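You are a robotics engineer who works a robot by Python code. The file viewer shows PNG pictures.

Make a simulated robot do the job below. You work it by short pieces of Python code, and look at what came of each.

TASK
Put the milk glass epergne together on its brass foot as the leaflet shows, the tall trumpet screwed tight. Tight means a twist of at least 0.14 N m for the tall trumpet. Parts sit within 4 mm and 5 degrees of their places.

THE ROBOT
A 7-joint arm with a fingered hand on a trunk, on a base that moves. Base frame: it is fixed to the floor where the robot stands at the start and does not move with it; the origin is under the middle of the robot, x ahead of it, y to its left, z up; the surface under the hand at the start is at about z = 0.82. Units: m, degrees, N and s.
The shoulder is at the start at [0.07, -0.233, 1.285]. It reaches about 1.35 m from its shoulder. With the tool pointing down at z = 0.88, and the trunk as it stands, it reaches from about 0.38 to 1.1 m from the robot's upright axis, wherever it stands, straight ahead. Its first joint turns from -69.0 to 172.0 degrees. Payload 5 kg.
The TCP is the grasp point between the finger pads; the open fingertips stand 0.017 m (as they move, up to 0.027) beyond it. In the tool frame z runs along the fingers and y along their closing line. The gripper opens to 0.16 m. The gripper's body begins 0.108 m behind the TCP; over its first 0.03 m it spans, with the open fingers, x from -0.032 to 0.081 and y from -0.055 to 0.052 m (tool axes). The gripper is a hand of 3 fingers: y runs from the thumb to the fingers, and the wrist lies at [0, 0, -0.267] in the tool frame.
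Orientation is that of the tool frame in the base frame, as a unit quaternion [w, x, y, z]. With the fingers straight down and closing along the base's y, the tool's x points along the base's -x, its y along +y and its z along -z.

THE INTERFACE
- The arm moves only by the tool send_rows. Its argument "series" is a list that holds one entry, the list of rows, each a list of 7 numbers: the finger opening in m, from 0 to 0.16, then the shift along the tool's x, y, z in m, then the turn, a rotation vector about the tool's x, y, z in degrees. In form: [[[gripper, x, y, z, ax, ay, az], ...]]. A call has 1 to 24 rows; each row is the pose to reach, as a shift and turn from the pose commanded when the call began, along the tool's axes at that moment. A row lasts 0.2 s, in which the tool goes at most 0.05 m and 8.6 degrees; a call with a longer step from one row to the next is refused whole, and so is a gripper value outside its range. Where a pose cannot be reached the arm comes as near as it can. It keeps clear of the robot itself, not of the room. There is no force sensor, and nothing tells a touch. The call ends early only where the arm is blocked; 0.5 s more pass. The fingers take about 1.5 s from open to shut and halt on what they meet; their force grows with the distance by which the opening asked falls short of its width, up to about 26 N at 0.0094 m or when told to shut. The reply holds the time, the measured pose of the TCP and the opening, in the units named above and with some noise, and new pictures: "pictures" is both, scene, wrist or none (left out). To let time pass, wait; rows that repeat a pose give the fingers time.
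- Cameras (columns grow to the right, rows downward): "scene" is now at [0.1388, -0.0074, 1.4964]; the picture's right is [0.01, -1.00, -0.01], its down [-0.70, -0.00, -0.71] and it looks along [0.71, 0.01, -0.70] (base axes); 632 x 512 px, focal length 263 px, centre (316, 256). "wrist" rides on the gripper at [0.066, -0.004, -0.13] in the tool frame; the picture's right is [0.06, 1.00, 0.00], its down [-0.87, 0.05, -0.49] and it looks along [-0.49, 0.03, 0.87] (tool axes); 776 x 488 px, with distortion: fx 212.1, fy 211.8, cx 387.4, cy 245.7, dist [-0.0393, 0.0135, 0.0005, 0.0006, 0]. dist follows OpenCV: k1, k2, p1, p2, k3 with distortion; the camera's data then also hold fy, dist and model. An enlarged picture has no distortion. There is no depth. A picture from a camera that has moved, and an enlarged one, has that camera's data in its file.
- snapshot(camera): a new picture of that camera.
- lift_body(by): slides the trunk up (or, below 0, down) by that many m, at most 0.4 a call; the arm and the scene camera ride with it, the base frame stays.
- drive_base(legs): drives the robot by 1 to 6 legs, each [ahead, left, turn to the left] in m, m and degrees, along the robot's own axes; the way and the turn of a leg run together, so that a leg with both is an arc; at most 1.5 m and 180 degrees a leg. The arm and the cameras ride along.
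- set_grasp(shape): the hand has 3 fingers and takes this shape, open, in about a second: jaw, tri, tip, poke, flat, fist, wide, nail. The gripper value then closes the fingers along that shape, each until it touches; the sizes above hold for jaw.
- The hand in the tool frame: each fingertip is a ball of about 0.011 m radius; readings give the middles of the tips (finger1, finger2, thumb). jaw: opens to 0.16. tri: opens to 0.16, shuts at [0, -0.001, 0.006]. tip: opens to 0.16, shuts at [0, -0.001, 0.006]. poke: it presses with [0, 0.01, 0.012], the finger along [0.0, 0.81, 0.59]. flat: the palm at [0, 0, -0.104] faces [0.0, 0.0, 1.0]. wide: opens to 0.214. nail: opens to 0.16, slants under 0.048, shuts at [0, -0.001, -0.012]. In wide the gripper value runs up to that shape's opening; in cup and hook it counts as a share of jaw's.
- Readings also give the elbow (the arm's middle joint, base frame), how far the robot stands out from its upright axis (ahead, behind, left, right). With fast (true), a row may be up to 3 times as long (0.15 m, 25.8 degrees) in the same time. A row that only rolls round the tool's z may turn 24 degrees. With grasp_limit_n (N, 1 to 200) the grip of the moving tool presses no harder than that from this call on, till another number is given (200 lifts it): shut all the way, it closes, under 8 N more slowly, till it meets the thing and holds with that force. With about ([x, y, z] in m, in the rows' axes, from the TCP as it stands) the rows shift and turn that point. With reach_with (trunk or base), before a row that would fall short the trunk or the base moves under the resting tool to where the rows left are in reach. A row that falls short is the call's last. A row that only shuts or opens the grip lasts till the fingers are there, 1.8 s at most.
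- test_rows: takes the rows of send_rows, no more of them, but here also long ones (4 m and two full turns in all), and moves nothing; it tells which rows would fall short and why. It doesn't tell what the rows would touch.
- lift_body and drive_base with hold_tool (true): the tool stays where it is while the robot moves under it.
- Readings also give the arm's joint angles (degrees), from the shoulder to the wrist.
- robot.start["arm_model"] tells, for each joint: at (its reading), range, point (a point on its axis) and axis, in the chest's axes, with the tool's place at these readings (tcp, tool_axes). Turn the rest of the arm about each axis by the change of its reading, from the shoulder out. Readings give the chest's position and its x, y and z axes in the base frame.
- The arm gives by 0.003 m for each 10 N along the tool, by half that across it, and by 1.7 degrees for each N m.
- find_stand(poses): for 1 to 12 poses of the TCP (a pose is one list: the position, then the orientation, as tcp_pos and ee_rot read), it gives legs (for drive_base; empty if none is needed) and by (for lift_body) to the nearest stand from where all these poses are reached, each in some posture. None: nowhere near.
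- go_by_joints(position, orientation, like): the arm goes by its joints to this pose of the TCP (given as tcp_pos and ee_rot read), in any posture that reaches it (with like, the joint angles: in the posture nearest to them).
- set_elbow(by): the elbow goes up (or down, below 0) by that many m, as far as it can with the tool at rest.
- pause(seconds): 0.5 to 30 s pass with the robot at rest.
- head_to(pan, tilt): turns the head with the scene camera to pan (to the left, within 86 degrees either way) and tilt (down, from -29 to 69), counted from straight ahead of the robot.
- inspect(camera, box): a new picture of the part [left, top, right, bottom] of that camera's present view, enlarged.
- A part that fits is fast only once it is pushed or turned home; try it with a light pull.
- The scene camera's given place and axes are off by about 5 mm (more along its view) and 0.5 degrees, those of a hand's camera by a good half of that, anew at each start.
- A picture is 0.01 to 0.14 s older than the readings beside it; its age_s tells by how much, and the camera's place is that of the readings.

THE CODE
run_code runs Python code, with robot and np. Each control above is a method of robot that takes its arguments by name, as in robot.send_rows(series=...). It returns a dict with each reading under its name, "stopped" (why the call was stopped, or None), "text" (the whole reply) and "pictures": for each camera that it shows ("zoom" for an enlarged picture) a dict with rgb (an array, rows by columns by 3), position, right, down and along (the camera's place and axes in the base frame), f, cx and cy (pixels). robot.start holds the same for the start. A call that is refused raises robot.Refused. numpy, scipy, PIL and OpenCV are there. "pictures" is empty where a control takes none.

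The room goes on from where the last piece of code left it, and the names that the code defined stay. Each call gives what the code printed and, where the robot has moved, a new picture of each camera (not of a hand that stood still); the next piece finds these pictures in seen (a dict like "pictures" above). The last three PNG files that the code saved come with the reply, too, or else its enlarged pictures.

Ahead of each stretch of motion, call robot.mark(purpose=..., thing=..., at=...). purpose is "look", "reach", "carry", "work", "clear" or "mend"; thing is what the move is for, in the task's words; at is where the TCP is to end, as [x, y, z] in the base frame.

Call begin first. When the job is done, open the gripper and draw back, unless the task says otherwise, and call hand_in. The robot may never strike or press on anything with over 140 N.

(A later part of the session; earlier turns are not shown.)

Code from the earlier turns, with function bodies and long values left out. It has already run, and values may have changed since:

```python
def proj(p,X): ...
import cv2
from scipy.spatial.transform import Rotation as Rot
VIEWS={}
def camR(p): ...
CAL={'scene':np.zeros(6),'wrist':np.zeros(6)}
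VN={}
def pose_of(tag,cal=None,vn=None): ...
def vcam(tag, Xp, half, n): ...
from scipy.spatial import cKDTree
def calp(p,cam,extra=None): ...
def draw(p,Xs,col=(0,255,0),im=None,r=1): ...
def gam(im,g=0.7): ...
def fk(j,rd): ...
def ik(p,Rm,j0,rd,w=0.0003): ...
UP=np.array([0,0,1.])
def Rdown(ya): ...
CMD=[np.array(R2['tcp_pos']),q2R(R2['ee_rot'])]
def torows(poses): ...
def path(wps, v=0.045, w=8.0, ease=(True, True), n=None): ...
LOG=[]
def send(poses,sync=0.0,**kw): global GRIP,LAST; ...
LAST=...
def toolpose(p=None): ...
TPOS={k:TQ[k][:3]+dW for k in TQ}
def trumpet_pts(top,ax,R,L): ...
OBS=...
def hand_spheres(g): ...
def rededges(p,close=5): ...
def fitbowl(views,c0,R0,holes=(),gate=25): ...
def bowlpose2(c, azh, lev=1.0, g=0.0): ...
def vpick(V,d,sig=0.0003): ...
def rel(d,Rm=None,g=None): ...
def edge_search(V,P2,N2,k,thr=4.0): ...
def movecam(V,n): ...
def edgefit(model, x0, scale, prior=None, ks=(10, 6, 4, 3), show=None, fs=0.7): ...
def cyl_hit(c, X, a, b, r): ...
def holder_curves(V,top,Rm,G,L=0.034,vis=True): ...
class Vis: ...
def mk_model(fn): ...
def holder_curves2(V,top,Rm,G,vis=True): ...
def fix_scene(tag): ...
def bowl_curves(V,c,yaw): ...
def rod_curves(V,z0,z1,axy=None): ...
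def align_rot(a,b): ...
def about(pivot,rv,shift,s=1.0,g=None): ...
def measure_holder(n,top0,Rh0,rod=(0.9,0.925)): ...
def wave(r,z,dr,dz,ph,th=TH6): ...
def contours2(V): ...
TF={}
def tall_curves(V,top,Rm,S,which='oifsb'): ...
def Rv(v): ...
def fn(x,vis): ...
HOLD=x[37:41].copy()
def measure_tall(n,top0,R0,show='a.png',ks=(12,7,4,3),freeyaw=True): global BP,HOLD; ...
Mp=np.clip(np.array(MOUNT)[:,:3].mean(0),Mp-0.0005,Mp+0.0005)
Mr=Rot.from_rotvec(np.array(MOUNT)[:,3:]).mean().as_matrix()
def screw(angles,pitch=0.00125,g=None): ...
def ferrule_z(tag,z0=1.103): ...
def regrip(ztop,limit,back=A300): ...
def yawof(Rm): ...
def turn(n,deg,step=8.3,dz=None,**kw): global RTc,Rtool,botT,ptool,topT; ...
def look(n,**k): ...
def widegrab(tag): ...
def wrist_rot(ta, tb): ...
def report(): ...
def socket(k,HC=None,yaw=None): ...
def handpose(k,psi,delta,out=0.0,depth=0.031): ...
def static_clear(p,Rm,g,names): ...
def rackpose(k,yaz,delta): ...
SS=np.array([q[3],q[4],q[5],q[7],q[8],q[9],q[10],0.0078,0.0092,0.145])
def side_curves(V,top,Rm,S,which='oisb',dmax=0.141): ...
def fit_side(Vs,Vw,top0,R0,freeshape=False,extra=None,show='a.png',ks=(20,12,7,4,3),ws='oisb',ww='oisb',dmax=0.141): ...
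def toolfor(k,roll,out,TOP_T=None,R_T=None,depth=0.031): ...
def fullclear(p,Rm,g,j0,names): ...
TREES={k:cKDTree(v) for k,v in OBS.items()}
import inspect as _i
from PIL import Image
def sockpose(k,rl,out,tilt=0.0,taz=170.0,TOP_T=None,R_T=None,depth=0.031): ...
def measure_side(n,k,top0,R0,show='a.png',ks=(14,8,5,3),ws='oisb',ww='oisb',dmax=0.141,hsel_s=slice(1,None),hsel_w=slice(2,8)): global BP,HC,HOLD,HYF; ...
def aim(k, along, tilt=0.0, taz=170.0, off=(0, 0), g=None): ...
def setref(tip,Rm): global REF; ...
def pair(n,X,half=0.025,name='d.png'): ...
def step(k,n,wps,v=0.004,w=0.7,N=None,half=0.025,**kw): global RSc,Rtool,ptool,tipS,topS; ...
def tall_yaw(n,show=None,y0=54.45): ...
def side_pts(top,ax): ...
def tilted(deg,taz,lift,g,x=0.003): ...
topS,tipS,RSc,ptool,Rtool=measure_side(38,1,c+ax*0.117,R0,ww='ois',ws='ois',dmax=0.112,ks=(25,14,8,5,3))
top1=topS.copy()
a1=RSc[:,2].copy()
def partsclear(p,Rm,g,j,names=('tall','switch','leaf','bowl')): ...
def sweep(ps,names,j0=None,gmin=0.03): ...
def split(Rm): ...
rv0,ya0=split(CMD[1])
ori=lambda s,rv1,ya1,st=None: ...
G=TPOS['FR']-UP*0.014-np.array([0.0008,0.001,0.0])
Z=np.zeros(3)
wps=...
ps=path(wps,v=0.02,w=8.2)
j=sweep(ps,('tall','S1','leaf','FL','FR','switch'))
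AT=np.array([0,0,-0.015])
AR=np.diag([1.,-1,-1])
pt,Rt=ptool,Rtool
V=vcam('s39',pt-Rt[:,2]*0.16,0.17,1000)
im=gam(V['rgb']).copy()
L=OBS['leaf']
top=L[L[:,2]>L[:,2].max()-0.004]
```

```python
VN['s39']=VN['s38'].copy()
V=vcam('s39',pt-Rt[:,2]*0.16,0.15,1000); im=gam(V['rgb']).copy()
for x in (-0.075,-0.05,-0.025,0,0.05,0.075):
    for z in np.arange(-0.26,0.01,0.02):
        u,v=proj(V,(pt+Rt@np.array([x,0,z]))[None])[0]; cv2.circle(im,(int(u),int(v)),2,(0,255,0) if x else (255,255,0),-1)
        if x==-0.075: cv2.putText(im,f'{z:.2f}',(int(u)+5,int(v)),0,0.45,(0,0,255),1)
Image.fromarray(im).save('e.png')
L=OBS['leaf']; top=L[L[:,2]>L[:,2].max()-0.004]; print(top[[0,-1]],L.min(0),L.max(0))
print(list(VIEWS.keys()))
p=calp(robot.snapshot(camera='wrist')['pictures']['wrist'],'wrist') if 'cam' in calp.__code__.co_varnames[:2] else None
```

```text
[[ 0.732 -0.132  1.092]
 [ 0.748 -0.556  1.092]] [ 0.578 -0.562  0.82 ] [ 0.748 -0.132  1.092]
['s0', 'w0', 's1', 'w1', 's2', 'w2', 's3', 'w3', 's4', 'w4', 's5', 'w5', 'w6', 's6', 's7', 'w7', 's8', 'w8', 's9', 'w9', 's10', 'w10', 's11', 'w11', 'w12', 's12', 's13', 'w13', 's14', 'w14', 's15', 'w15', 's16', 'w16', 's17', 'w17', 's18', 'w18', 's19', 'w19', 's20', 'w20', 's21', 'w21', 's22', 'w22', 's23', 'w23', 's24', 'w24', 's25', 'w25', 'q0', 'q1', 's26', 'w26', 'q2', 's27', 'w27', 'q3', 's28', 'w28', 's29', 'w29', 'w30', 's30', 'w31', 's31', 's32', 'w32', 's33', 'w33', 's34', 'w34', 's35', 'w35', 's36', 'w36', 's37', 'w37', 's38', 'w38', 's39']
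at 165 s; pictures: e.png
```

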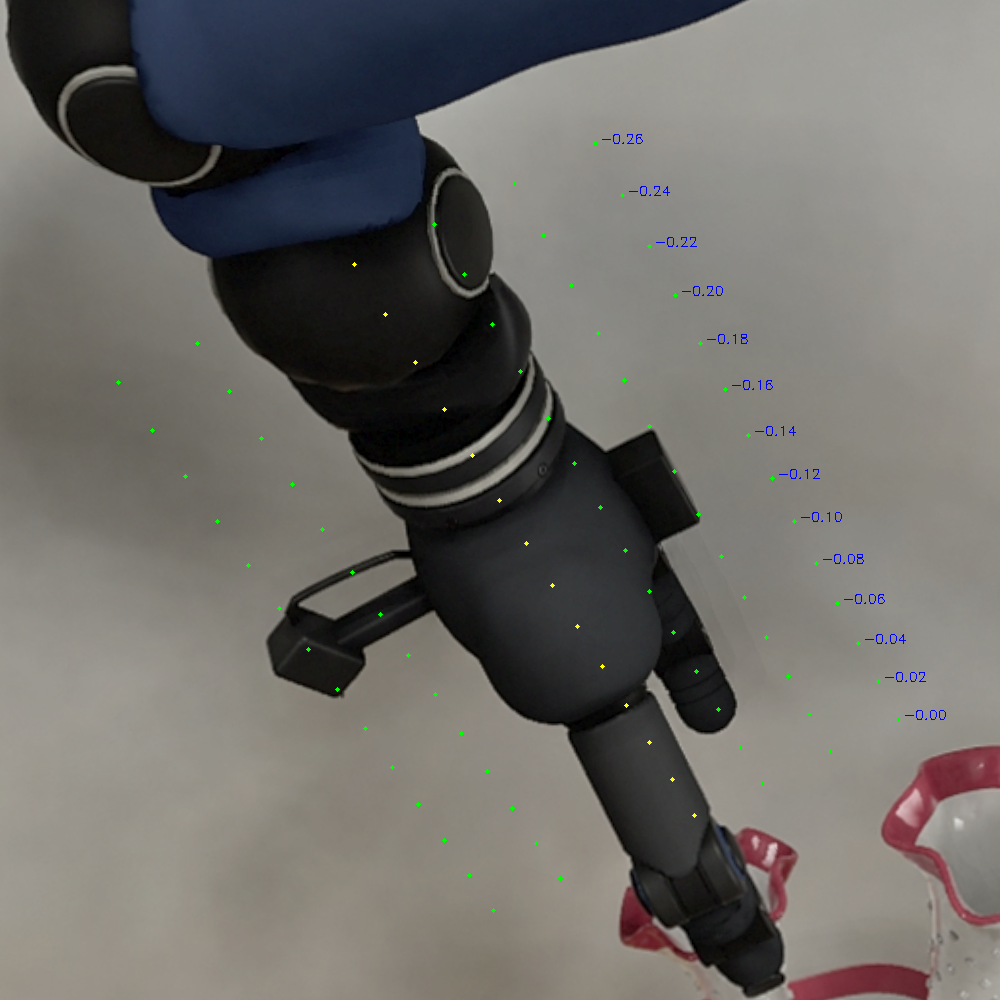

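```python
_hs=hand_spheres
def hand_spheres(g):
    S=_hs(g); i=np.argmin(S[:,0]); S[i]=[-0.033,0,-0.156,0.027]; return S
def torows(poses):
    p0,R0=CMD; out=[]; prev=np.zeros(3)
    for p,Rm,g in poses:
        rv=Rot.from_matrix(R0.T@Rm).as_rotvec(); n=np.linalg.norm(rv)
        if n>1e-6:
            alt=rv*(n-2*np.pi)/n
            if np.linalg.norm(alt-prev)<np.linalg.norm(rv-prev): rv=alt
        prev=rv; out.append([float(g),*map(float,R0.T@(p-p0)),*map(float,np.degrees(rv))])
    return out
wps=[(np.array([0.962,-0.205,1.085]),ori(0.13,Z,185,0.2),0.084),(np.array([0.90,-0.08,1.09]),ori(0.47,Z,185,0.6),0.084),(np.array([0.815,0.012,1.06]),ori(0.86,Z,185,0.95),0.084),(G+np.array([0.0,0,0.05]),ori(1,Z,185),0.084)]
ps=path(wps,v=0.025,w=8.3,n=24)
j=sweep(ps,('tall','S1','leaf','FL','FR','switch'))
st=[np.degrees(Rot.from_matrix(a[1].T@b[1]).magnitude()) for a,b in zip([(0,CMD[1])]+ps,ps)]; print(np.round(st,1))
t=robot.test_rows(series=[torows(ps)])['text']; print(t)
if t.startswith('every') and max(st)<8.6:
    robot.mark(purpose='reach',thing='side trumpet',at=[round(float(v),3) for v in G])
    r=send(ps)
```

```text
24 rows; dj 7.3 err 0.0 end [ 111.    3. -142.  108.  -36.    7.    3.] {'tall': (43, 0), 'S1': (26, 0), 'leaf': (97, 23), 'FL': (55, 23), 'FR': (24, 23), 'switch': (148, 0), 'w_hand': (39, 0), 'w_j6': (54, 0), 'w_j5': (55, 0)}
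[3.3 6.6 8.3 8.3 8.3 8.3 8.3 8.3 8.3 8.3 8.3 8.2 8.3 8.3 8.3 8.3 8.3 8.3 8.3 8.3 8.3 8.3 6.2 2.9]
every row is in reach
fingertips at the last pose, as now bent (base frame): [[0.734, 0.006, 1.003], [0.733, 0.036, 1.003], [0.844, 0.031, 1.005]]
t 170.2 tcp [0.7866, 0.0275, 1.0093] dev mm [-0.1  3.  -0.7] deg [-0.16 -0.01  0.43] w 0.0838 j [103.5, 10.0, -129.3, 106.1, -51.6, 3.1, -2.8] stopped None
at 170 s; pictures: scene, wrist
```

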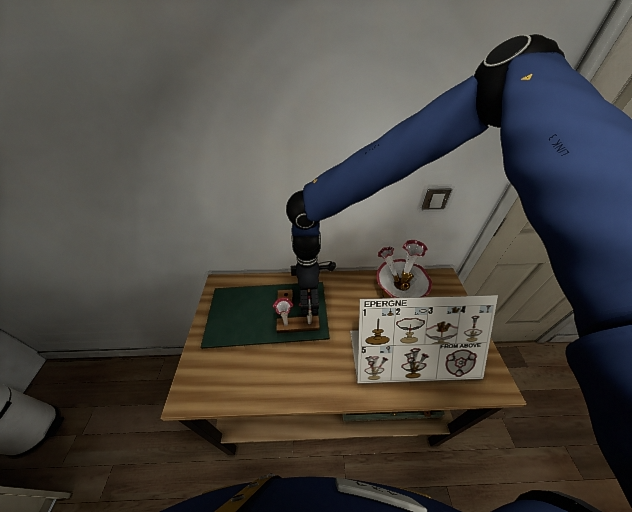

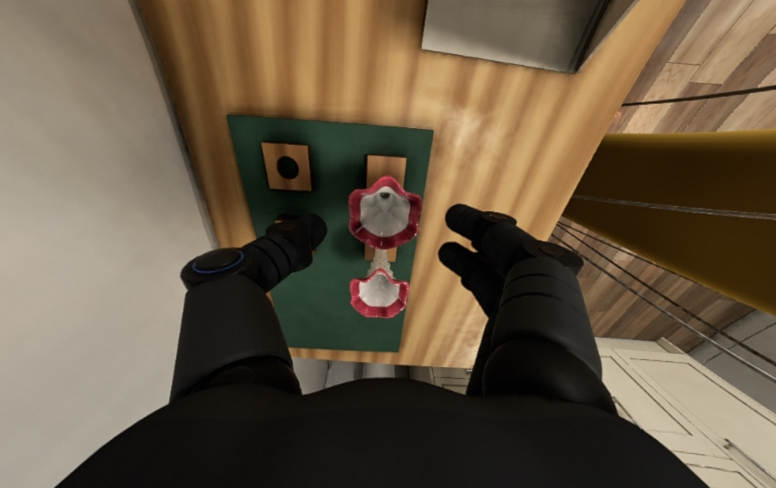

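```python
look(40,wbox=(270,80,510,320),sbox=(250,230,530,390))
def rim_in_tool(n,top0,R0,show='a.png',fixz=None,ww='oi',ks=(25,14,8,5,3),dmax=0.141):
    Vw=vcam(f'w{n}',top0,0.06,900); edge_search(Vw,np.zeros((2,2)),np.ones((2,2)),3); Vw['dark']=70
    fn=lambda x: side_curves(Vw,x[:3],Rv(x[3:6])@R0,SS,ww,dmax)
    x,sd=edgefit(fn,np.r_[top0,0,0,0],[.001]*3+[.01]*3,prior=(lambda x:np.r_[(x[2]-fixz)/0.0003,x[3:5]/0.005]) if fixz else None,ks=ks,show=show)
    Rc0=camR(VIEWS[f'w{n}'][0]); Rtool=Rc0@Mr.T; cam=Vw['position']-Rc0@CAL['wrist'][:3]; ptool=cam-Rtool@Mp; Rm=Rv(x[3:6])@R0
    print('top',x[:3],'in tool',Rtool.T@(x[:3]-ptool),'axis in tool',Rtool.T@Rm[:,2],'sd',sd,'tool-CMD',((ptool-CMD[0])*1000).round(1))
    return x[:3],Rm,ptool,Rtool
print(TF['FR'] if isinstance(TF,dict) else TF)
RFR=Rot.from_euler('z',np.degrees(np.arctan2(1,1))*0+35,degrees=True).as_matrix()
```

```text
s40 90 [0.06 0.08 0.04] [0.006 0.003 0.001]
[ 0.7875  0.0255  0.974   0.0314 -0.0027  0.0039  0.5186  0.0225 -0.0077 -0.0014  0.0024]
at 170 s; pictures: 790_zoom.png, 791_zoom.png, 792_zoom.png
```

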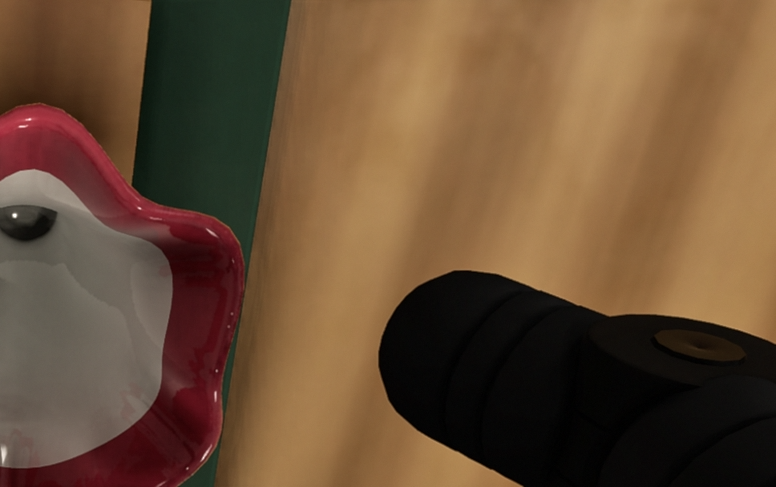

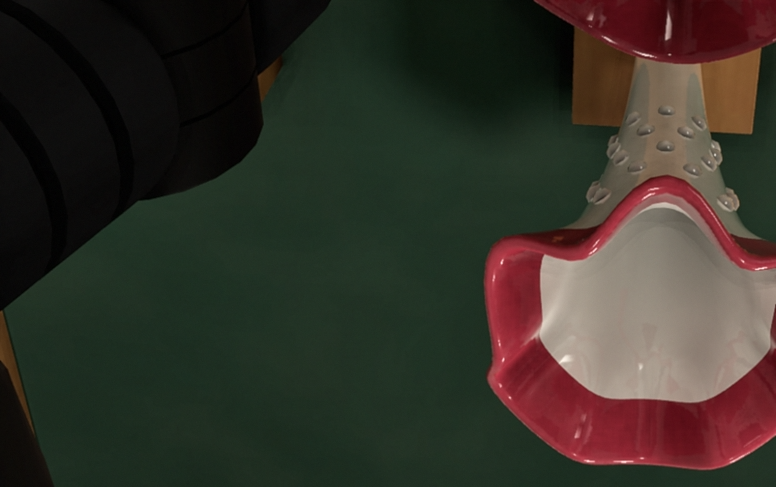

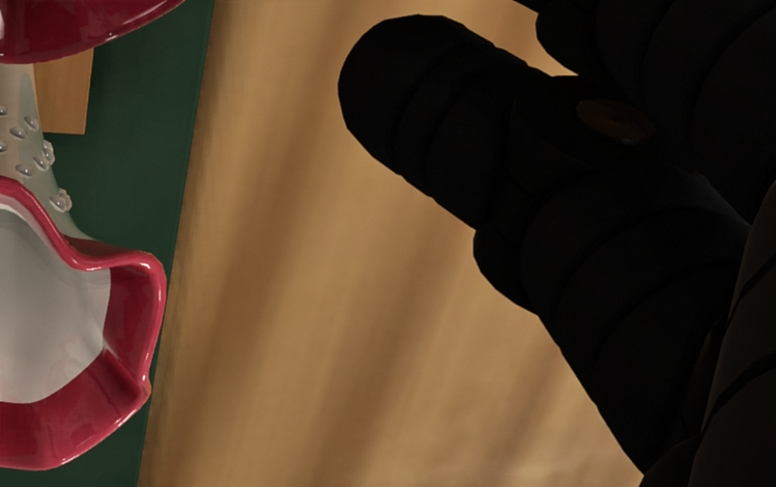

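```python
RFR=Rot.from_euler('z',4.95,degrees=True).as_matrix()
topS,RSc,ptool,Rtool=rim_in_tool(40,TPOS['FR'],RFR,fixz=0.974)
print(Rtool@np.array([0,0,1.]),split(Rtool)[1])
if np.linalg.norm(topS-TPOS['FR'])<0.003:
    # lateral aim: mouth centre on the tool axis (half of the present landing error is kept as a lasting offset)
    off=0.5*(ptool-CMD[0])+0.5*np.array([0.0008,0.001,0.0005])
    G=topS-UP*0.014-off; print(G)
    ps=path([(G,CMD[1],0.080)],v=0.018,ease=(True,True),n=4)
    ps+=[(G,CMD[1].copy(),0.0)]
    t=robot.test_rows(series=[torows(ps)])['text']; assert t.startswith('every'),t
    r=send(ps,grasp_limit_n=12); print(r['fingertips'])
```

```text
top [0.7861 0.0261 0.9736] in tool [ 0.0001 -0.001   0.0367] axis in tool [ 0.0013  0.0015 -1.    ] sd [0.     0.0001 0.0002 0.0027 0.003  0.0023] tool-CMD [-1.5  1.7  0.3]
[-0.0012 -0.0033 -1.    ] -174.61151860145023
[0.7865 0.0247 0.9592]
t 173.5 tcp [0.7877, 0.0249, 0.9594] dev mm [1.2 0.2 0.2] deg [-0.16 -0.01  0.27] w 0.0362 j [97.6, 10.9, -127.7, 103.3, -53.4, -0.8, -5.6] stopped None
[[0.0147, 0.0282, 0.0061], [-0.015, 0.0293, 0.0056], [0.0002, -0.028, 0.0046]]
at 174 s; pictures: scene, wrist, a.png
```

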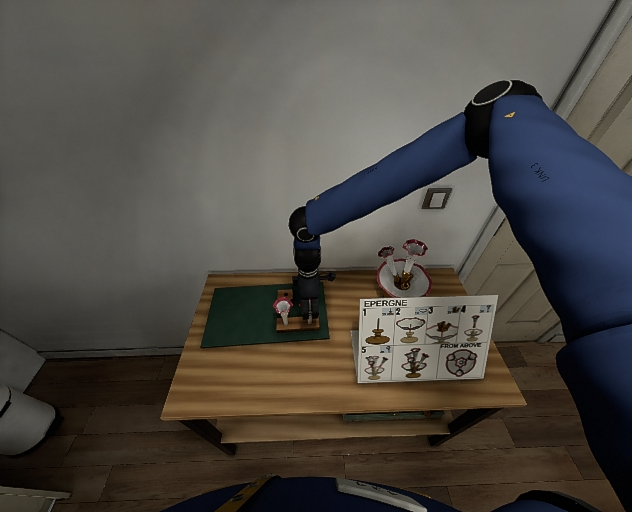

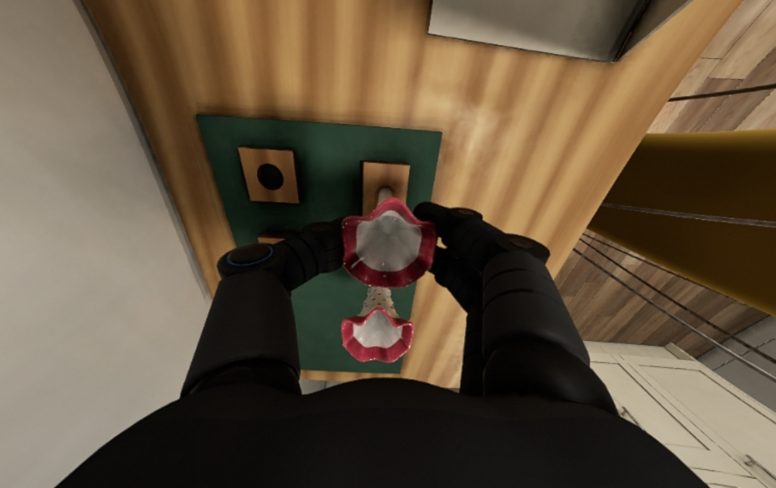

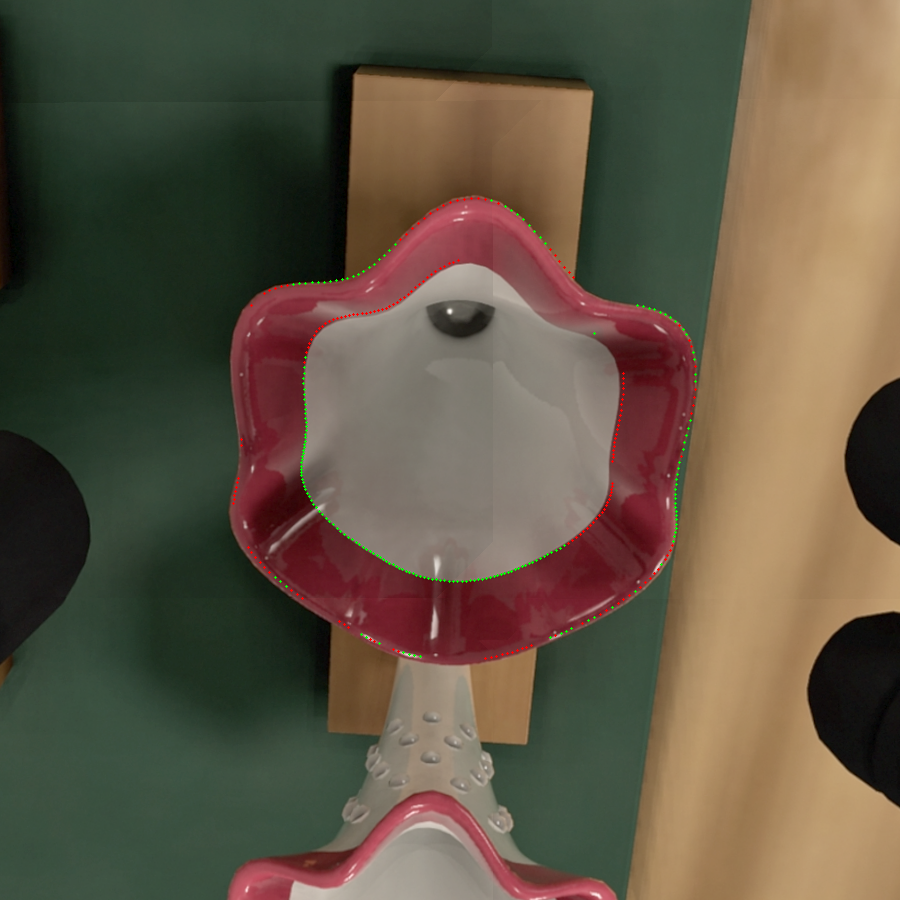

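```python
look(41,wbox=(270,80,510,320),sbox=(250,230,530,390))
topS,RSc,ptool,Rtool=rim_in_tool(41,topS,RSc,ww='ois',show='b.png',dmax=0.12)
TOPS_T=Rtool.T@(topS-ptool); RS_T=Rtool.T@RSc
def seen_gap(p,R_,X,g=0.036):
    cam=pose_of('s40')[0]; S=hand_spheres(g); A=np.vstack([np.c_[p+S[:,:3]@R_.T,S[:,3]],[[*(p+R_@TOPS_T),0.033]]]); A[-2,3]=0.045
    d=(X-cam)/np.linalg.norm(X-cam); v=A[:,:3]-cam; return round(1000*(np.linalg.norm(v-np.outer(v@d,d),axis=1)-A[:,3]).min())
j=np.array(LAST['joint angles'],float)
for rl in (-40,-30,-20,-10,0,10,20):
    o=[]
    for out in (0.035,0):
        p,R_=toolfor(2,rl,out,depth=0.03); js=j.copy(); js[6]=-110; jj,er=ik(p,R_,js,LAST); d=partsclear(p,R_,0.036,jj,('tall','leaf','S1')); o.append((d['tall'],d['leaf'],seen_gap(p,R_,socket(2)[0])))
    print(rl,round(split(R_)[1]%360),jj.round(0),o)
```

```text
s41 90 [0.05 0.14 0.04] [ 0.004  0.003 -0.001]
top [0.7835 0.0255 0.9733] in tool [-0.003   0.002  -0.0136] axis in tool [ 0.0111  0.0253 -0.9996] sd [0.     0.0001 0.0001 0.0021 0.0008 0.0023] tool-CMD [-0.7 -2.   0.6]
-40 227 [ 102.   52. -133.  117.  -44.  -32.  -81.] [(35, 18, 19), (27, 24, 7)]
-30 237 [ 103.   52. -134.  117.  -43.  -32.  -91.] [(41, 21, 19), (35, 27, 7)]
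-20 247 [ 104.   51. -136.  118.  -42.  -32. -100.] [(46, 27, 19), (44, 30, 7)]
-10 257 [ 105.   50. -138.  118.  -41.  -32. -110.] [(48, 32, 19), (51, 28, 7)]
0 267 [ 107.   49. -140.  118.  -39.  -32. -120.] [(43, 39, 18), (44, 27, 7)]
10 277 [ 108.   49. -142.  118.  -38.  -32. -129.] [(38, 46, 13), (37, 27, 5)]
20 287 [ 109.   48. -144.  118.  -36.  -32. -139.] [(33, 44, 8), (29, 27, 0)]
at 174 s; pictures: b.png
```

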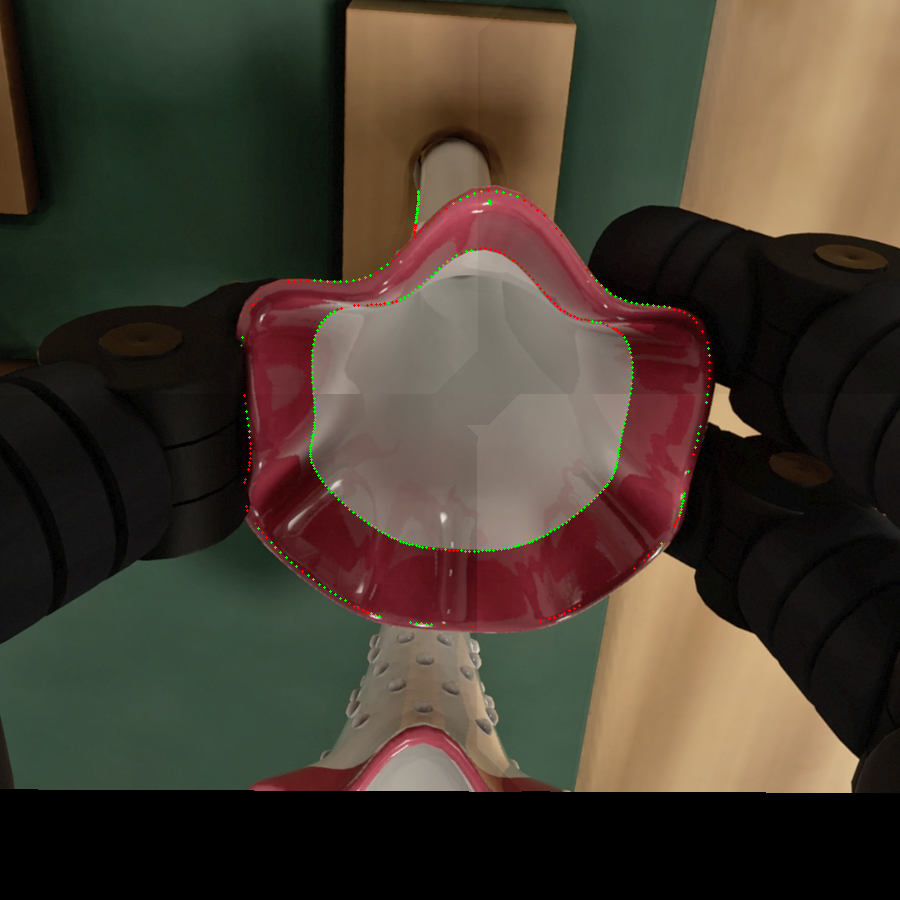

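```python
RL=-5
ph,Rh=toolfor(2,RL,0.060,depth=0.03); pf,Rf=toolfor(2,RL,0.0,depth=0.03)
rv0,ya0=split(CMD[1]); ya0%=360; rv1,ya1=split(Rh); ya1%=360; print(ya0,ya1,np.degrees(rv1),ph)
c,ax,e=socket(2); P0=CMD[0].copy()
wps=[(P0+UP*0.035,CMD[1].copy(),0),(P0+np.array([0.008,-0.008,0.085]),ori(0.05,rv1,ya1),0),(np.array([0.845,-0.09,1.115]),ori(0.42,rv1,ya1,0.35),0),(np.array([0.845,-0.24,1.115]),ori(0.85,rv1,ya1,0.8),0),(ph+np.array([-0.002,0.022,0.022]),ori(1,rv1,ya1),0),(ph,Rh,0)]
ps=path(wps,v=0.03,w=7.0)
j=sweep(ps,('tall','S1','leaf','FL','bowl'),gmin=0.036)
held=trumpet_pts(TOPS_T,RS_T[:,2],0.034,0.145); W={}
for i,(p,R_,g) in enumerate(ps):
    H=p+held@R_.T
    for k in ('tall','S1','leaf','FL','bowl','holder'):
        d=TREES[k].query(H)[0].min()
        if d<W.get(k,(9,))[0]: W[k]=(round(d,3),i)
print(W)
t=robot.test_rows(series=[torows(ps[:24])])['text']; print(t)
```

```text
185.0 261.76993178459793 [ -2.966  -27.9404   0.    ] [ 0.8331 -0.3406  1.0741]
19 rows; dj 9.2 err 0.0 end [ 117.   48. -147.  124.  -40.  -31. -109.] {'tall': (43, 16), 'S1': (117, 18), 'leaf': (35, 18), 'FL': (36, 0), 'bowl': (120, 18), 'w_hand': (198, 7), 'w_j6': (221, 7), 'w_j5': (224, 0)}
{'tall': (np.float64(0.029), 18), 'S1': (np.float64(0.068), 18), 'leaf': (np.float64(0.053), 16), 'FL': (np.float64(0.023), 0), 'bowl': (np.float64(0.051), 18), 'holder': (np.float64(0.029), 18)}
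every row is in reach
fingertips at the last pose, as now bent (base frame): [[0.847, -0.369, 1.076], [0.82, -0.367, 1.062], [0.84, -0.312, 1.071]]
at 174 s; pictures: scene, wrist
```

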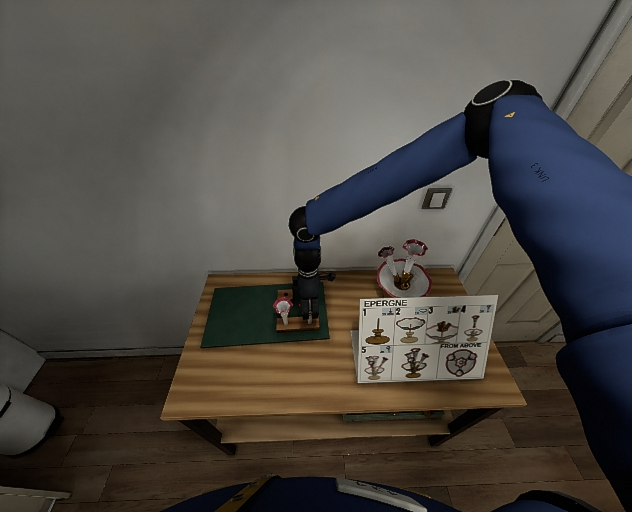

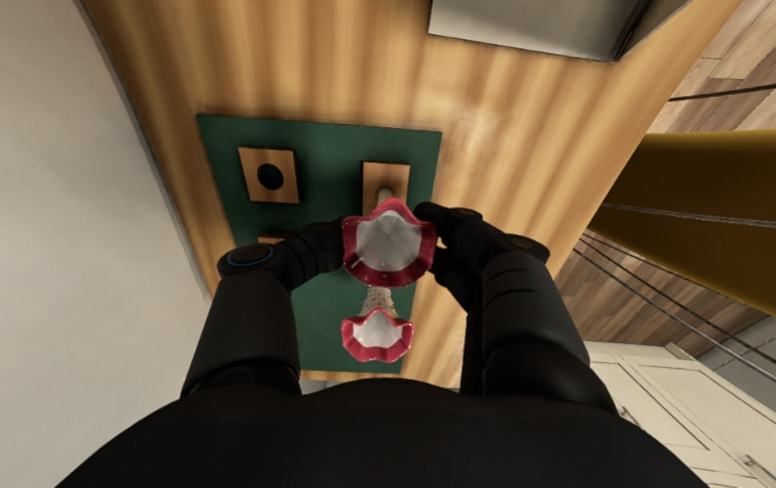

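```python
L=OBS['leaf']; top=L[L[:,2]>L[:,2].max()-0.004]; rows=[]
for tag in ('s0','s41'):
    print(tag,pose_of(tag)[0]); row=[]
    for X in (top[0],top[-1]):
        V=vcam(tag,X,0.04,400); row.append(draw(V,[top],im=gam(V['rgb']).copy(),r=3))
    rows.append(np.hstack(row))
Image.fromarray(np.vstack(rows)).save('e.png')
```

```text
s0 [ 0.1396 -0.0083  1.491 ]
s41 [ 0.2641 -0.004   1.7346]
at 174 s; pictures: e.png
```

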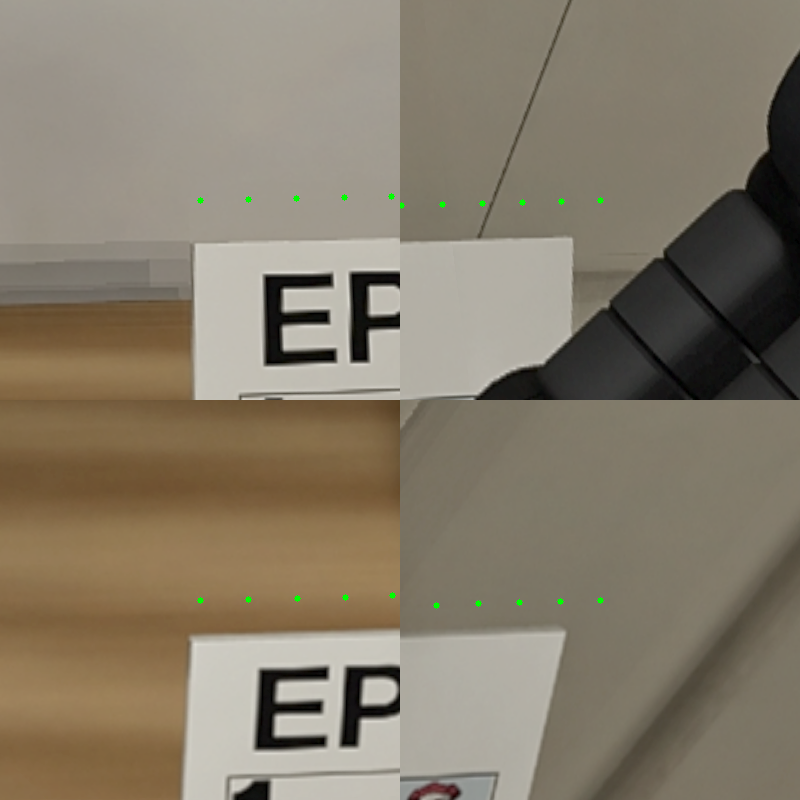

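```python
robot.mark(purpose='carry',thing='side trumpet',at=[round(float(v),3) for v in pf])
r=send(ps); print(r['fingertips'],r['chest position'],r['stands out'])
look(42,wbox=(270,80,510,320),sbox=(345,180,530,390))
pair(42,socket(2)[0]+socket(2)[1]*0.06,0.09)
```

```text
t 177.8 tcp [0.8339, -0.3393, 1.0766] dev mm [0.8 1.3 2.5] deg [-0.09  0.2   0.05] w 0.0269 j [103.0, 56.1, -124.6, 124.1, -55.6, -33.3, -111.3] stopped None
[[0.0147, 0.0218, 0.006], [-0.0152, 0.0247, 0.0063], [0.0001, -0.023, 0.0041]] [0.1272, -0.0082, 1.526] [0.744, 0.28, 0.28, 0.784]
s42 90 [0.06 0.04 0.01] [ 0.008  0.001 -0.002]
at 178 s; pictures: scene, wrist, d.png
```

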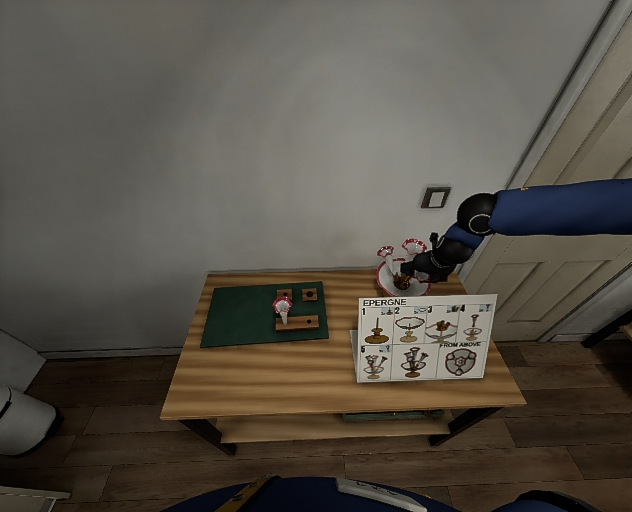

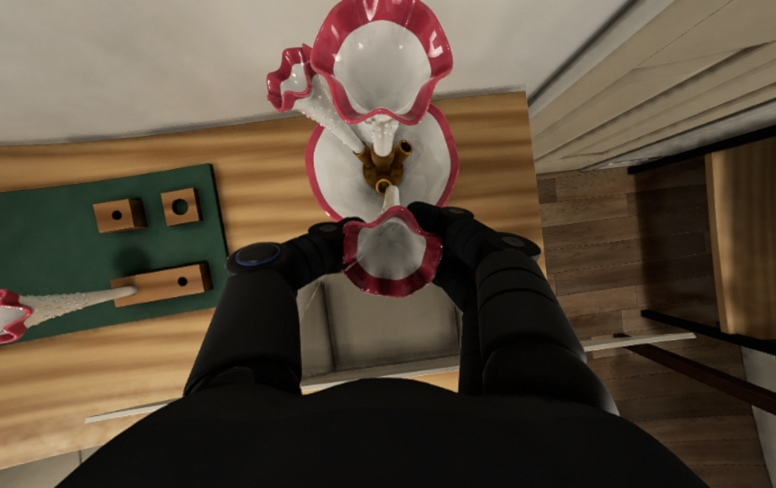

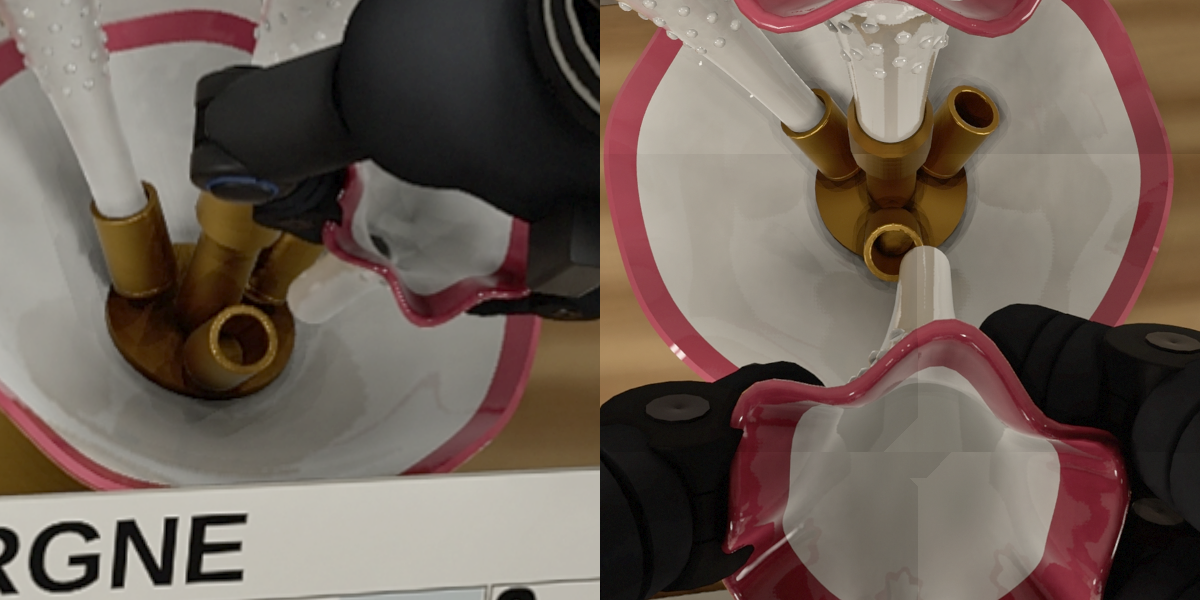

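```python
pt,Rt,_=toolpose()
t0,R0,ptool,Rtool=rim_in_tool(42,pt+Rt@np.array([-0.005,0.003,-0.022]),Rt@Rv(np.array([-0.03,0,0]))@RS_T,ww='oisb',show='c.png',ks=(40,25,14,8,5,3))
topS,tipS,RSc,ptool,Rtool=measure_side(42,2,t0,R0,hsel_w=slice(1,None))
Image.open('a.png').resize((1800,900),Image.LANCZOS).save('b.png')
```

```text
top [ 0.8198 -0.3413  1.0935] in tool [-0.0044  0.003  -0.0222] axis in tool [-0.0298 -0.0291 -0.9991] sd [0.0001 0.     0.0002 0.003  0.0017 0.0053] tool-CMD [1.2 0.5 1.8]
top [ 0.8199 -0.3418  1.0946] tip off (radial,tangent,along) mm [-4.78  9.36 40.89] tilt (rad,tan) deg [ 1.42 -3.39]
  top in tool [-0.0039  0.0029 -0.0225] axis in tool [-0.0243 -0.0295 -0.9993] tool-CMD [ 1.1 -0.1  2.4] [-0.17  0.35  0.03] holder [  0.9416  -0.3474   0.9458 297.0063] bowl [ 0.9416 -0.3466 72.7534  0.8908] cam [ 0.3 -0.2 -0.6 -1.2  2.3  0.7]
at 178 s; pictures: c.png, b.png
```

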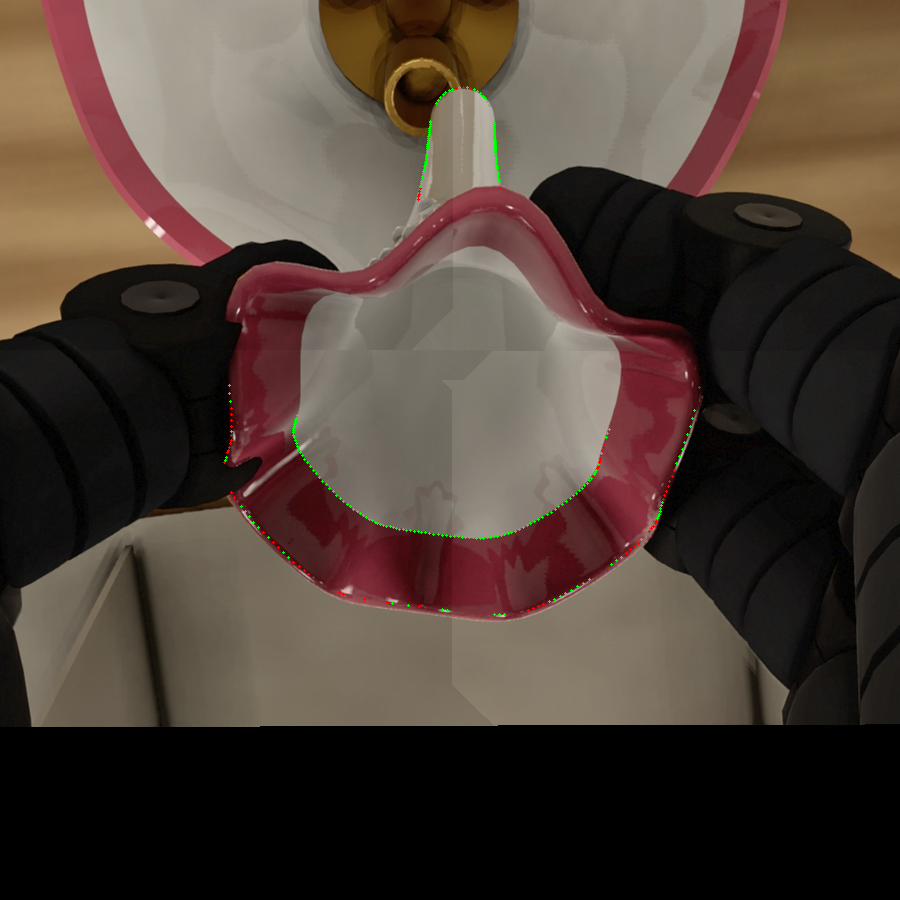

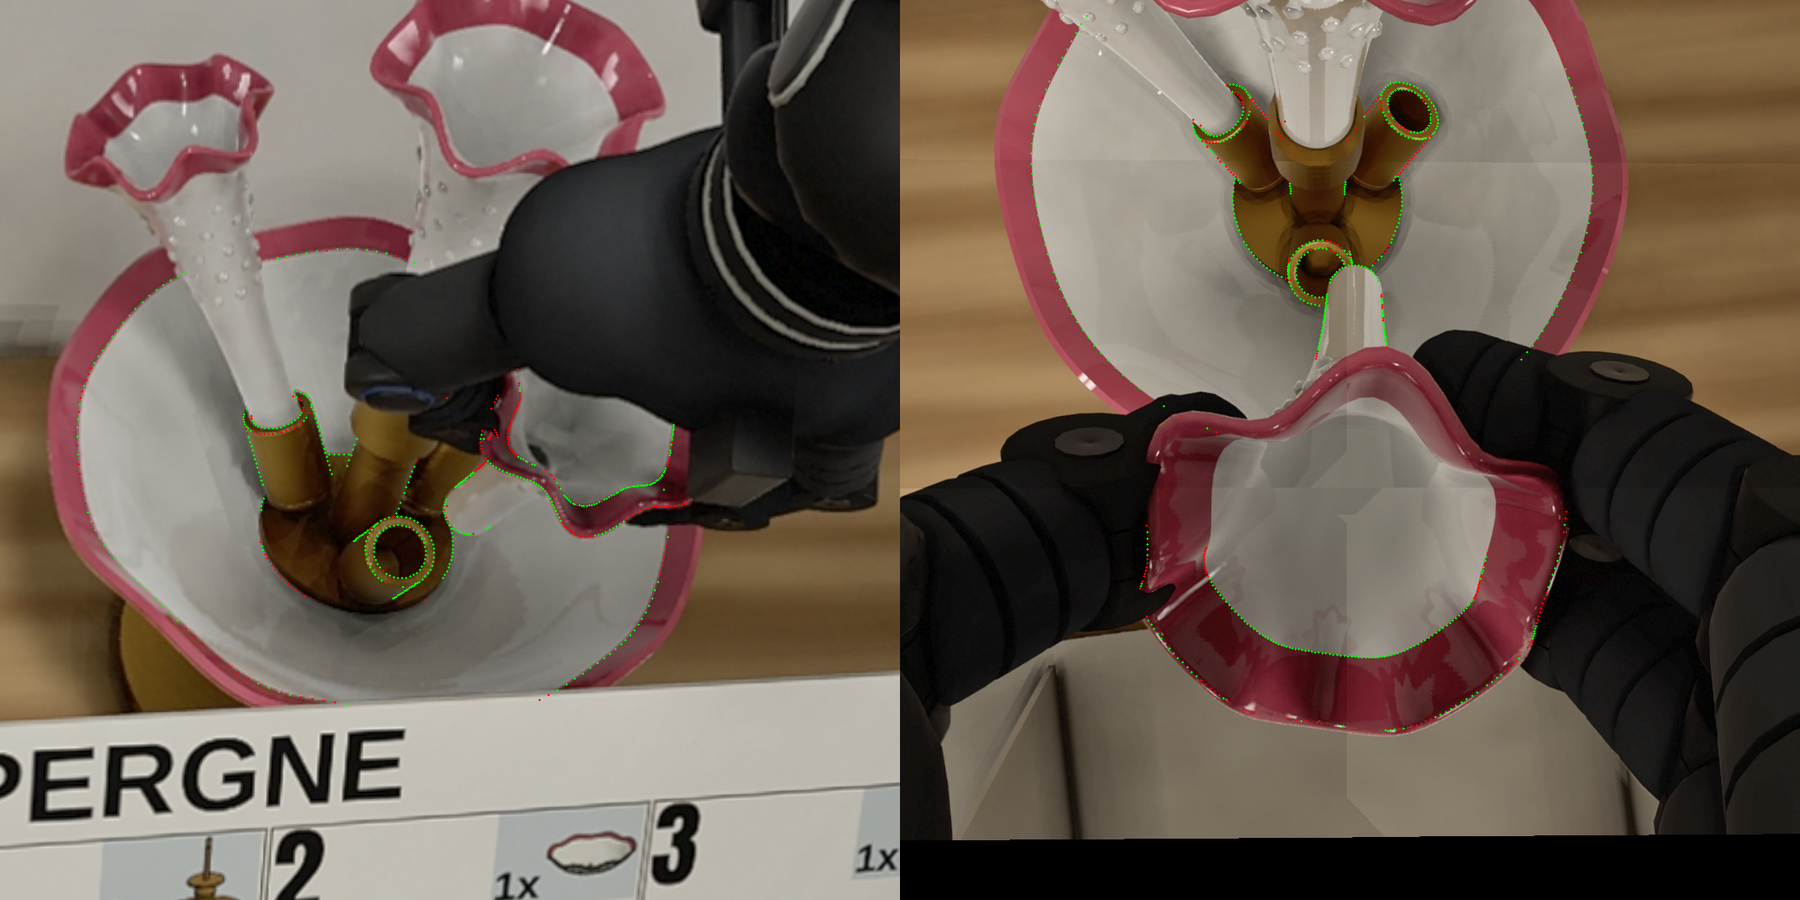

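```python
setref(tipS,RSc); TOPS_T=Rtool.T@(topS-ptool); RS_T=Rtool.T@RSc
ins=[aim(2,a,0.7,357) for a in (0.02,0.005,-0.01,-0.02,-0.031)]
sweep(ins,('tall','leaf','S1'),gmin=0.027)
step(2,43,[aim(2,0.018,0.7,357),aim(2,0.005,0.7,357)],v=0.009,w=1.2,hsel_w=slice(1,None)); print(LAST['fingertips'])
```

```text
5 rows; dj 6.8 err 0.0 end [  97.   56. -125.  116.  -45.  -30. -122.] {'tall': (41, 4), 'leaf': (26, 4), 'S1': (89, 4), 'w_hand': (213, 4), 'w_j6': (287, 4), 'w_j5': (283, 4)}
t 179.5 tcp [0.8494, -0.3381, 1.0433] dev mm [0.1 1.1 0.8] deg [-0.15 -0.09 -0.02] w 0.0269 j [99.6, 56.9, -123.9, 120.0, -49.5, -30.1, -118.0] stopped None
s43 90 [ 0.08  0.06 -0.04] [0.005 0.002 0.003]
top [ 0.8354 -0.3421  1.0624] tip off (radial,tangent,along) mm [0.8  0.32 5.08] tilt (rad,tan) deg [-0.29 -0.03]
  top in tool [-0.0043  0.0029 -0.0222] axis in tool [-0.0261 -0.0289 -0.9992] tool-CMD [-0.  -0.4  1.9] [-0.19  0.04 -0.13] holder [  0.9418  -0.3476   0.9457 296.9442] bowl [ 0.9416 -0.3468 73.1602  0.8908] cam [ 0.3 -0.  -0.8 -1.3  2.4  0.9]
[[0.0147, 0.0218, 0.006], [-0.0152, 0.0247, 0.0063], [0.0001, -0.023, 0.0041]]
at 180 s; pictures: scene, wrist, d.png
```

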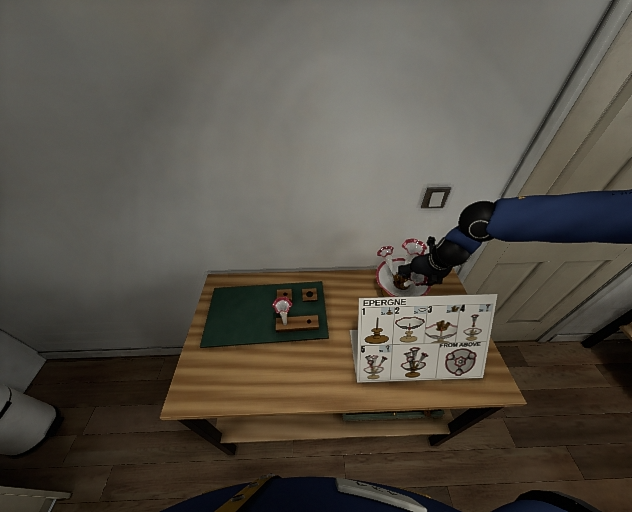

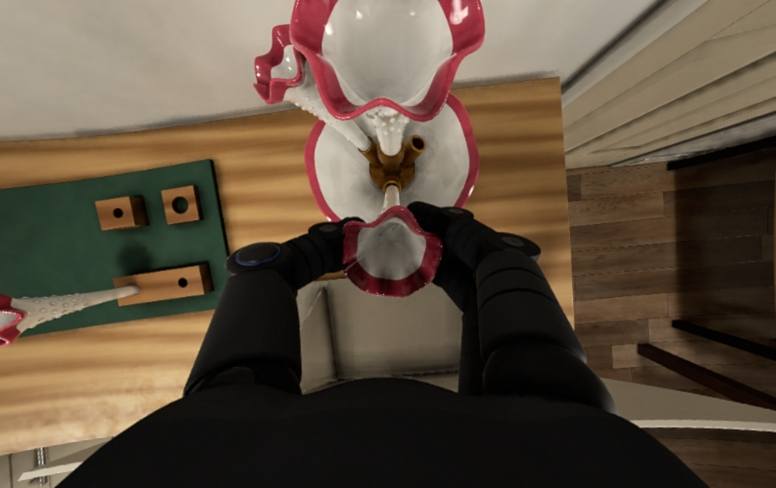

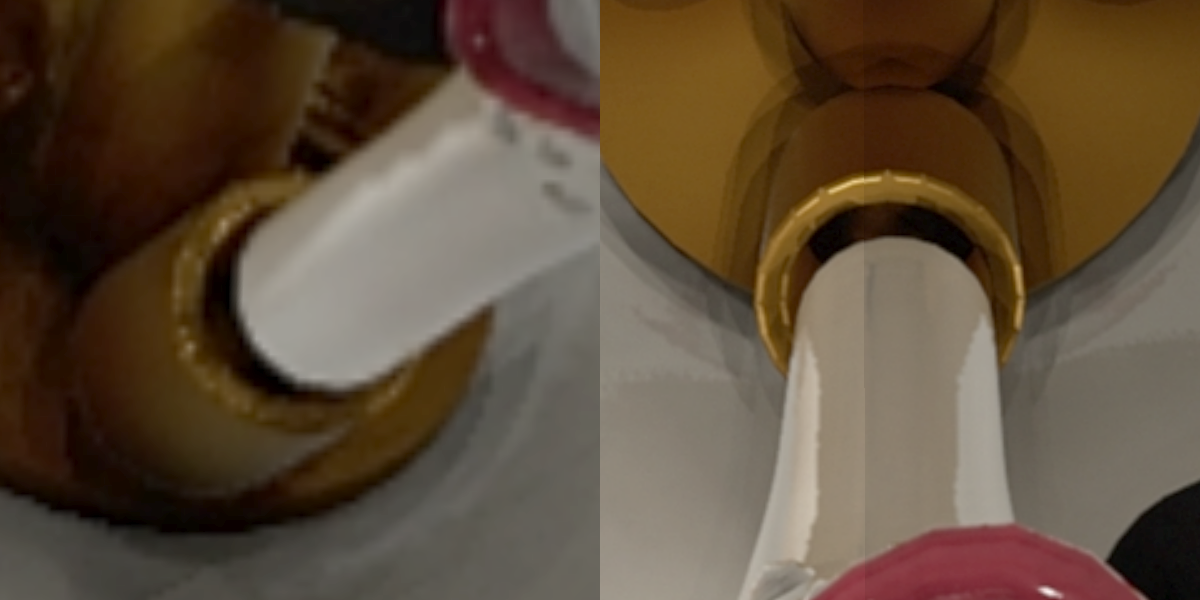

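```python
step(2,44,[aim(2,0.001,0.5,357,off=(0.0002,0.0001)),aim(2,-0.012,0.5,357,off=(0.0002,0.0001))],N=5,hsel_w=slice(1,None),ww='ois',ws='ois',dmax=0.128); print(LAST['fingertips'],LAST['chest position'])
```

```text
t 180.8 tcp [0.8589, -0.3388, 1.0287] dev mm [0.7 0.7 0.9] deg [-0.19 -0.3  -0.04] w 0.0268 j [98.1, 56.1, -123.8, 118.0, -48.1, -29.9, -119.3] stopped None
s44 90 [ 0.05  0.08 -0.06] [0.003 0.003 0.001]
top [ 0.8453 -0.3423  1.0479] tip off (radial,tangent,along) mm [ -0.09  -0.34 -12.23] tilt (rad,tan) deg [-0.69  0.07]
  top in tool [-0.0037  0.0028 -0.0228] axis in tool [-0.0205 -0.0283 -0.9994] tool-CMD [ 0.7 -0.3  1.4] [-0.14 -0.09 -0.19] holder [  0.9419  -0.3475   0.9457 296.9822] bowl [ 0.9414 -0.3469 73.7021  0.891 ] cam [ 2.  -0.2 -1.1 -1.6  3.3  1.5]
[[0.0147, 0.0218, 0.006], [-0.0152, 0.0247, 0.0063], [0.0001, -0.023, 0.0041]] [0.1274, -0.0084, 1.526]
at 181 s; pictures: scene, wrist, d.png
```

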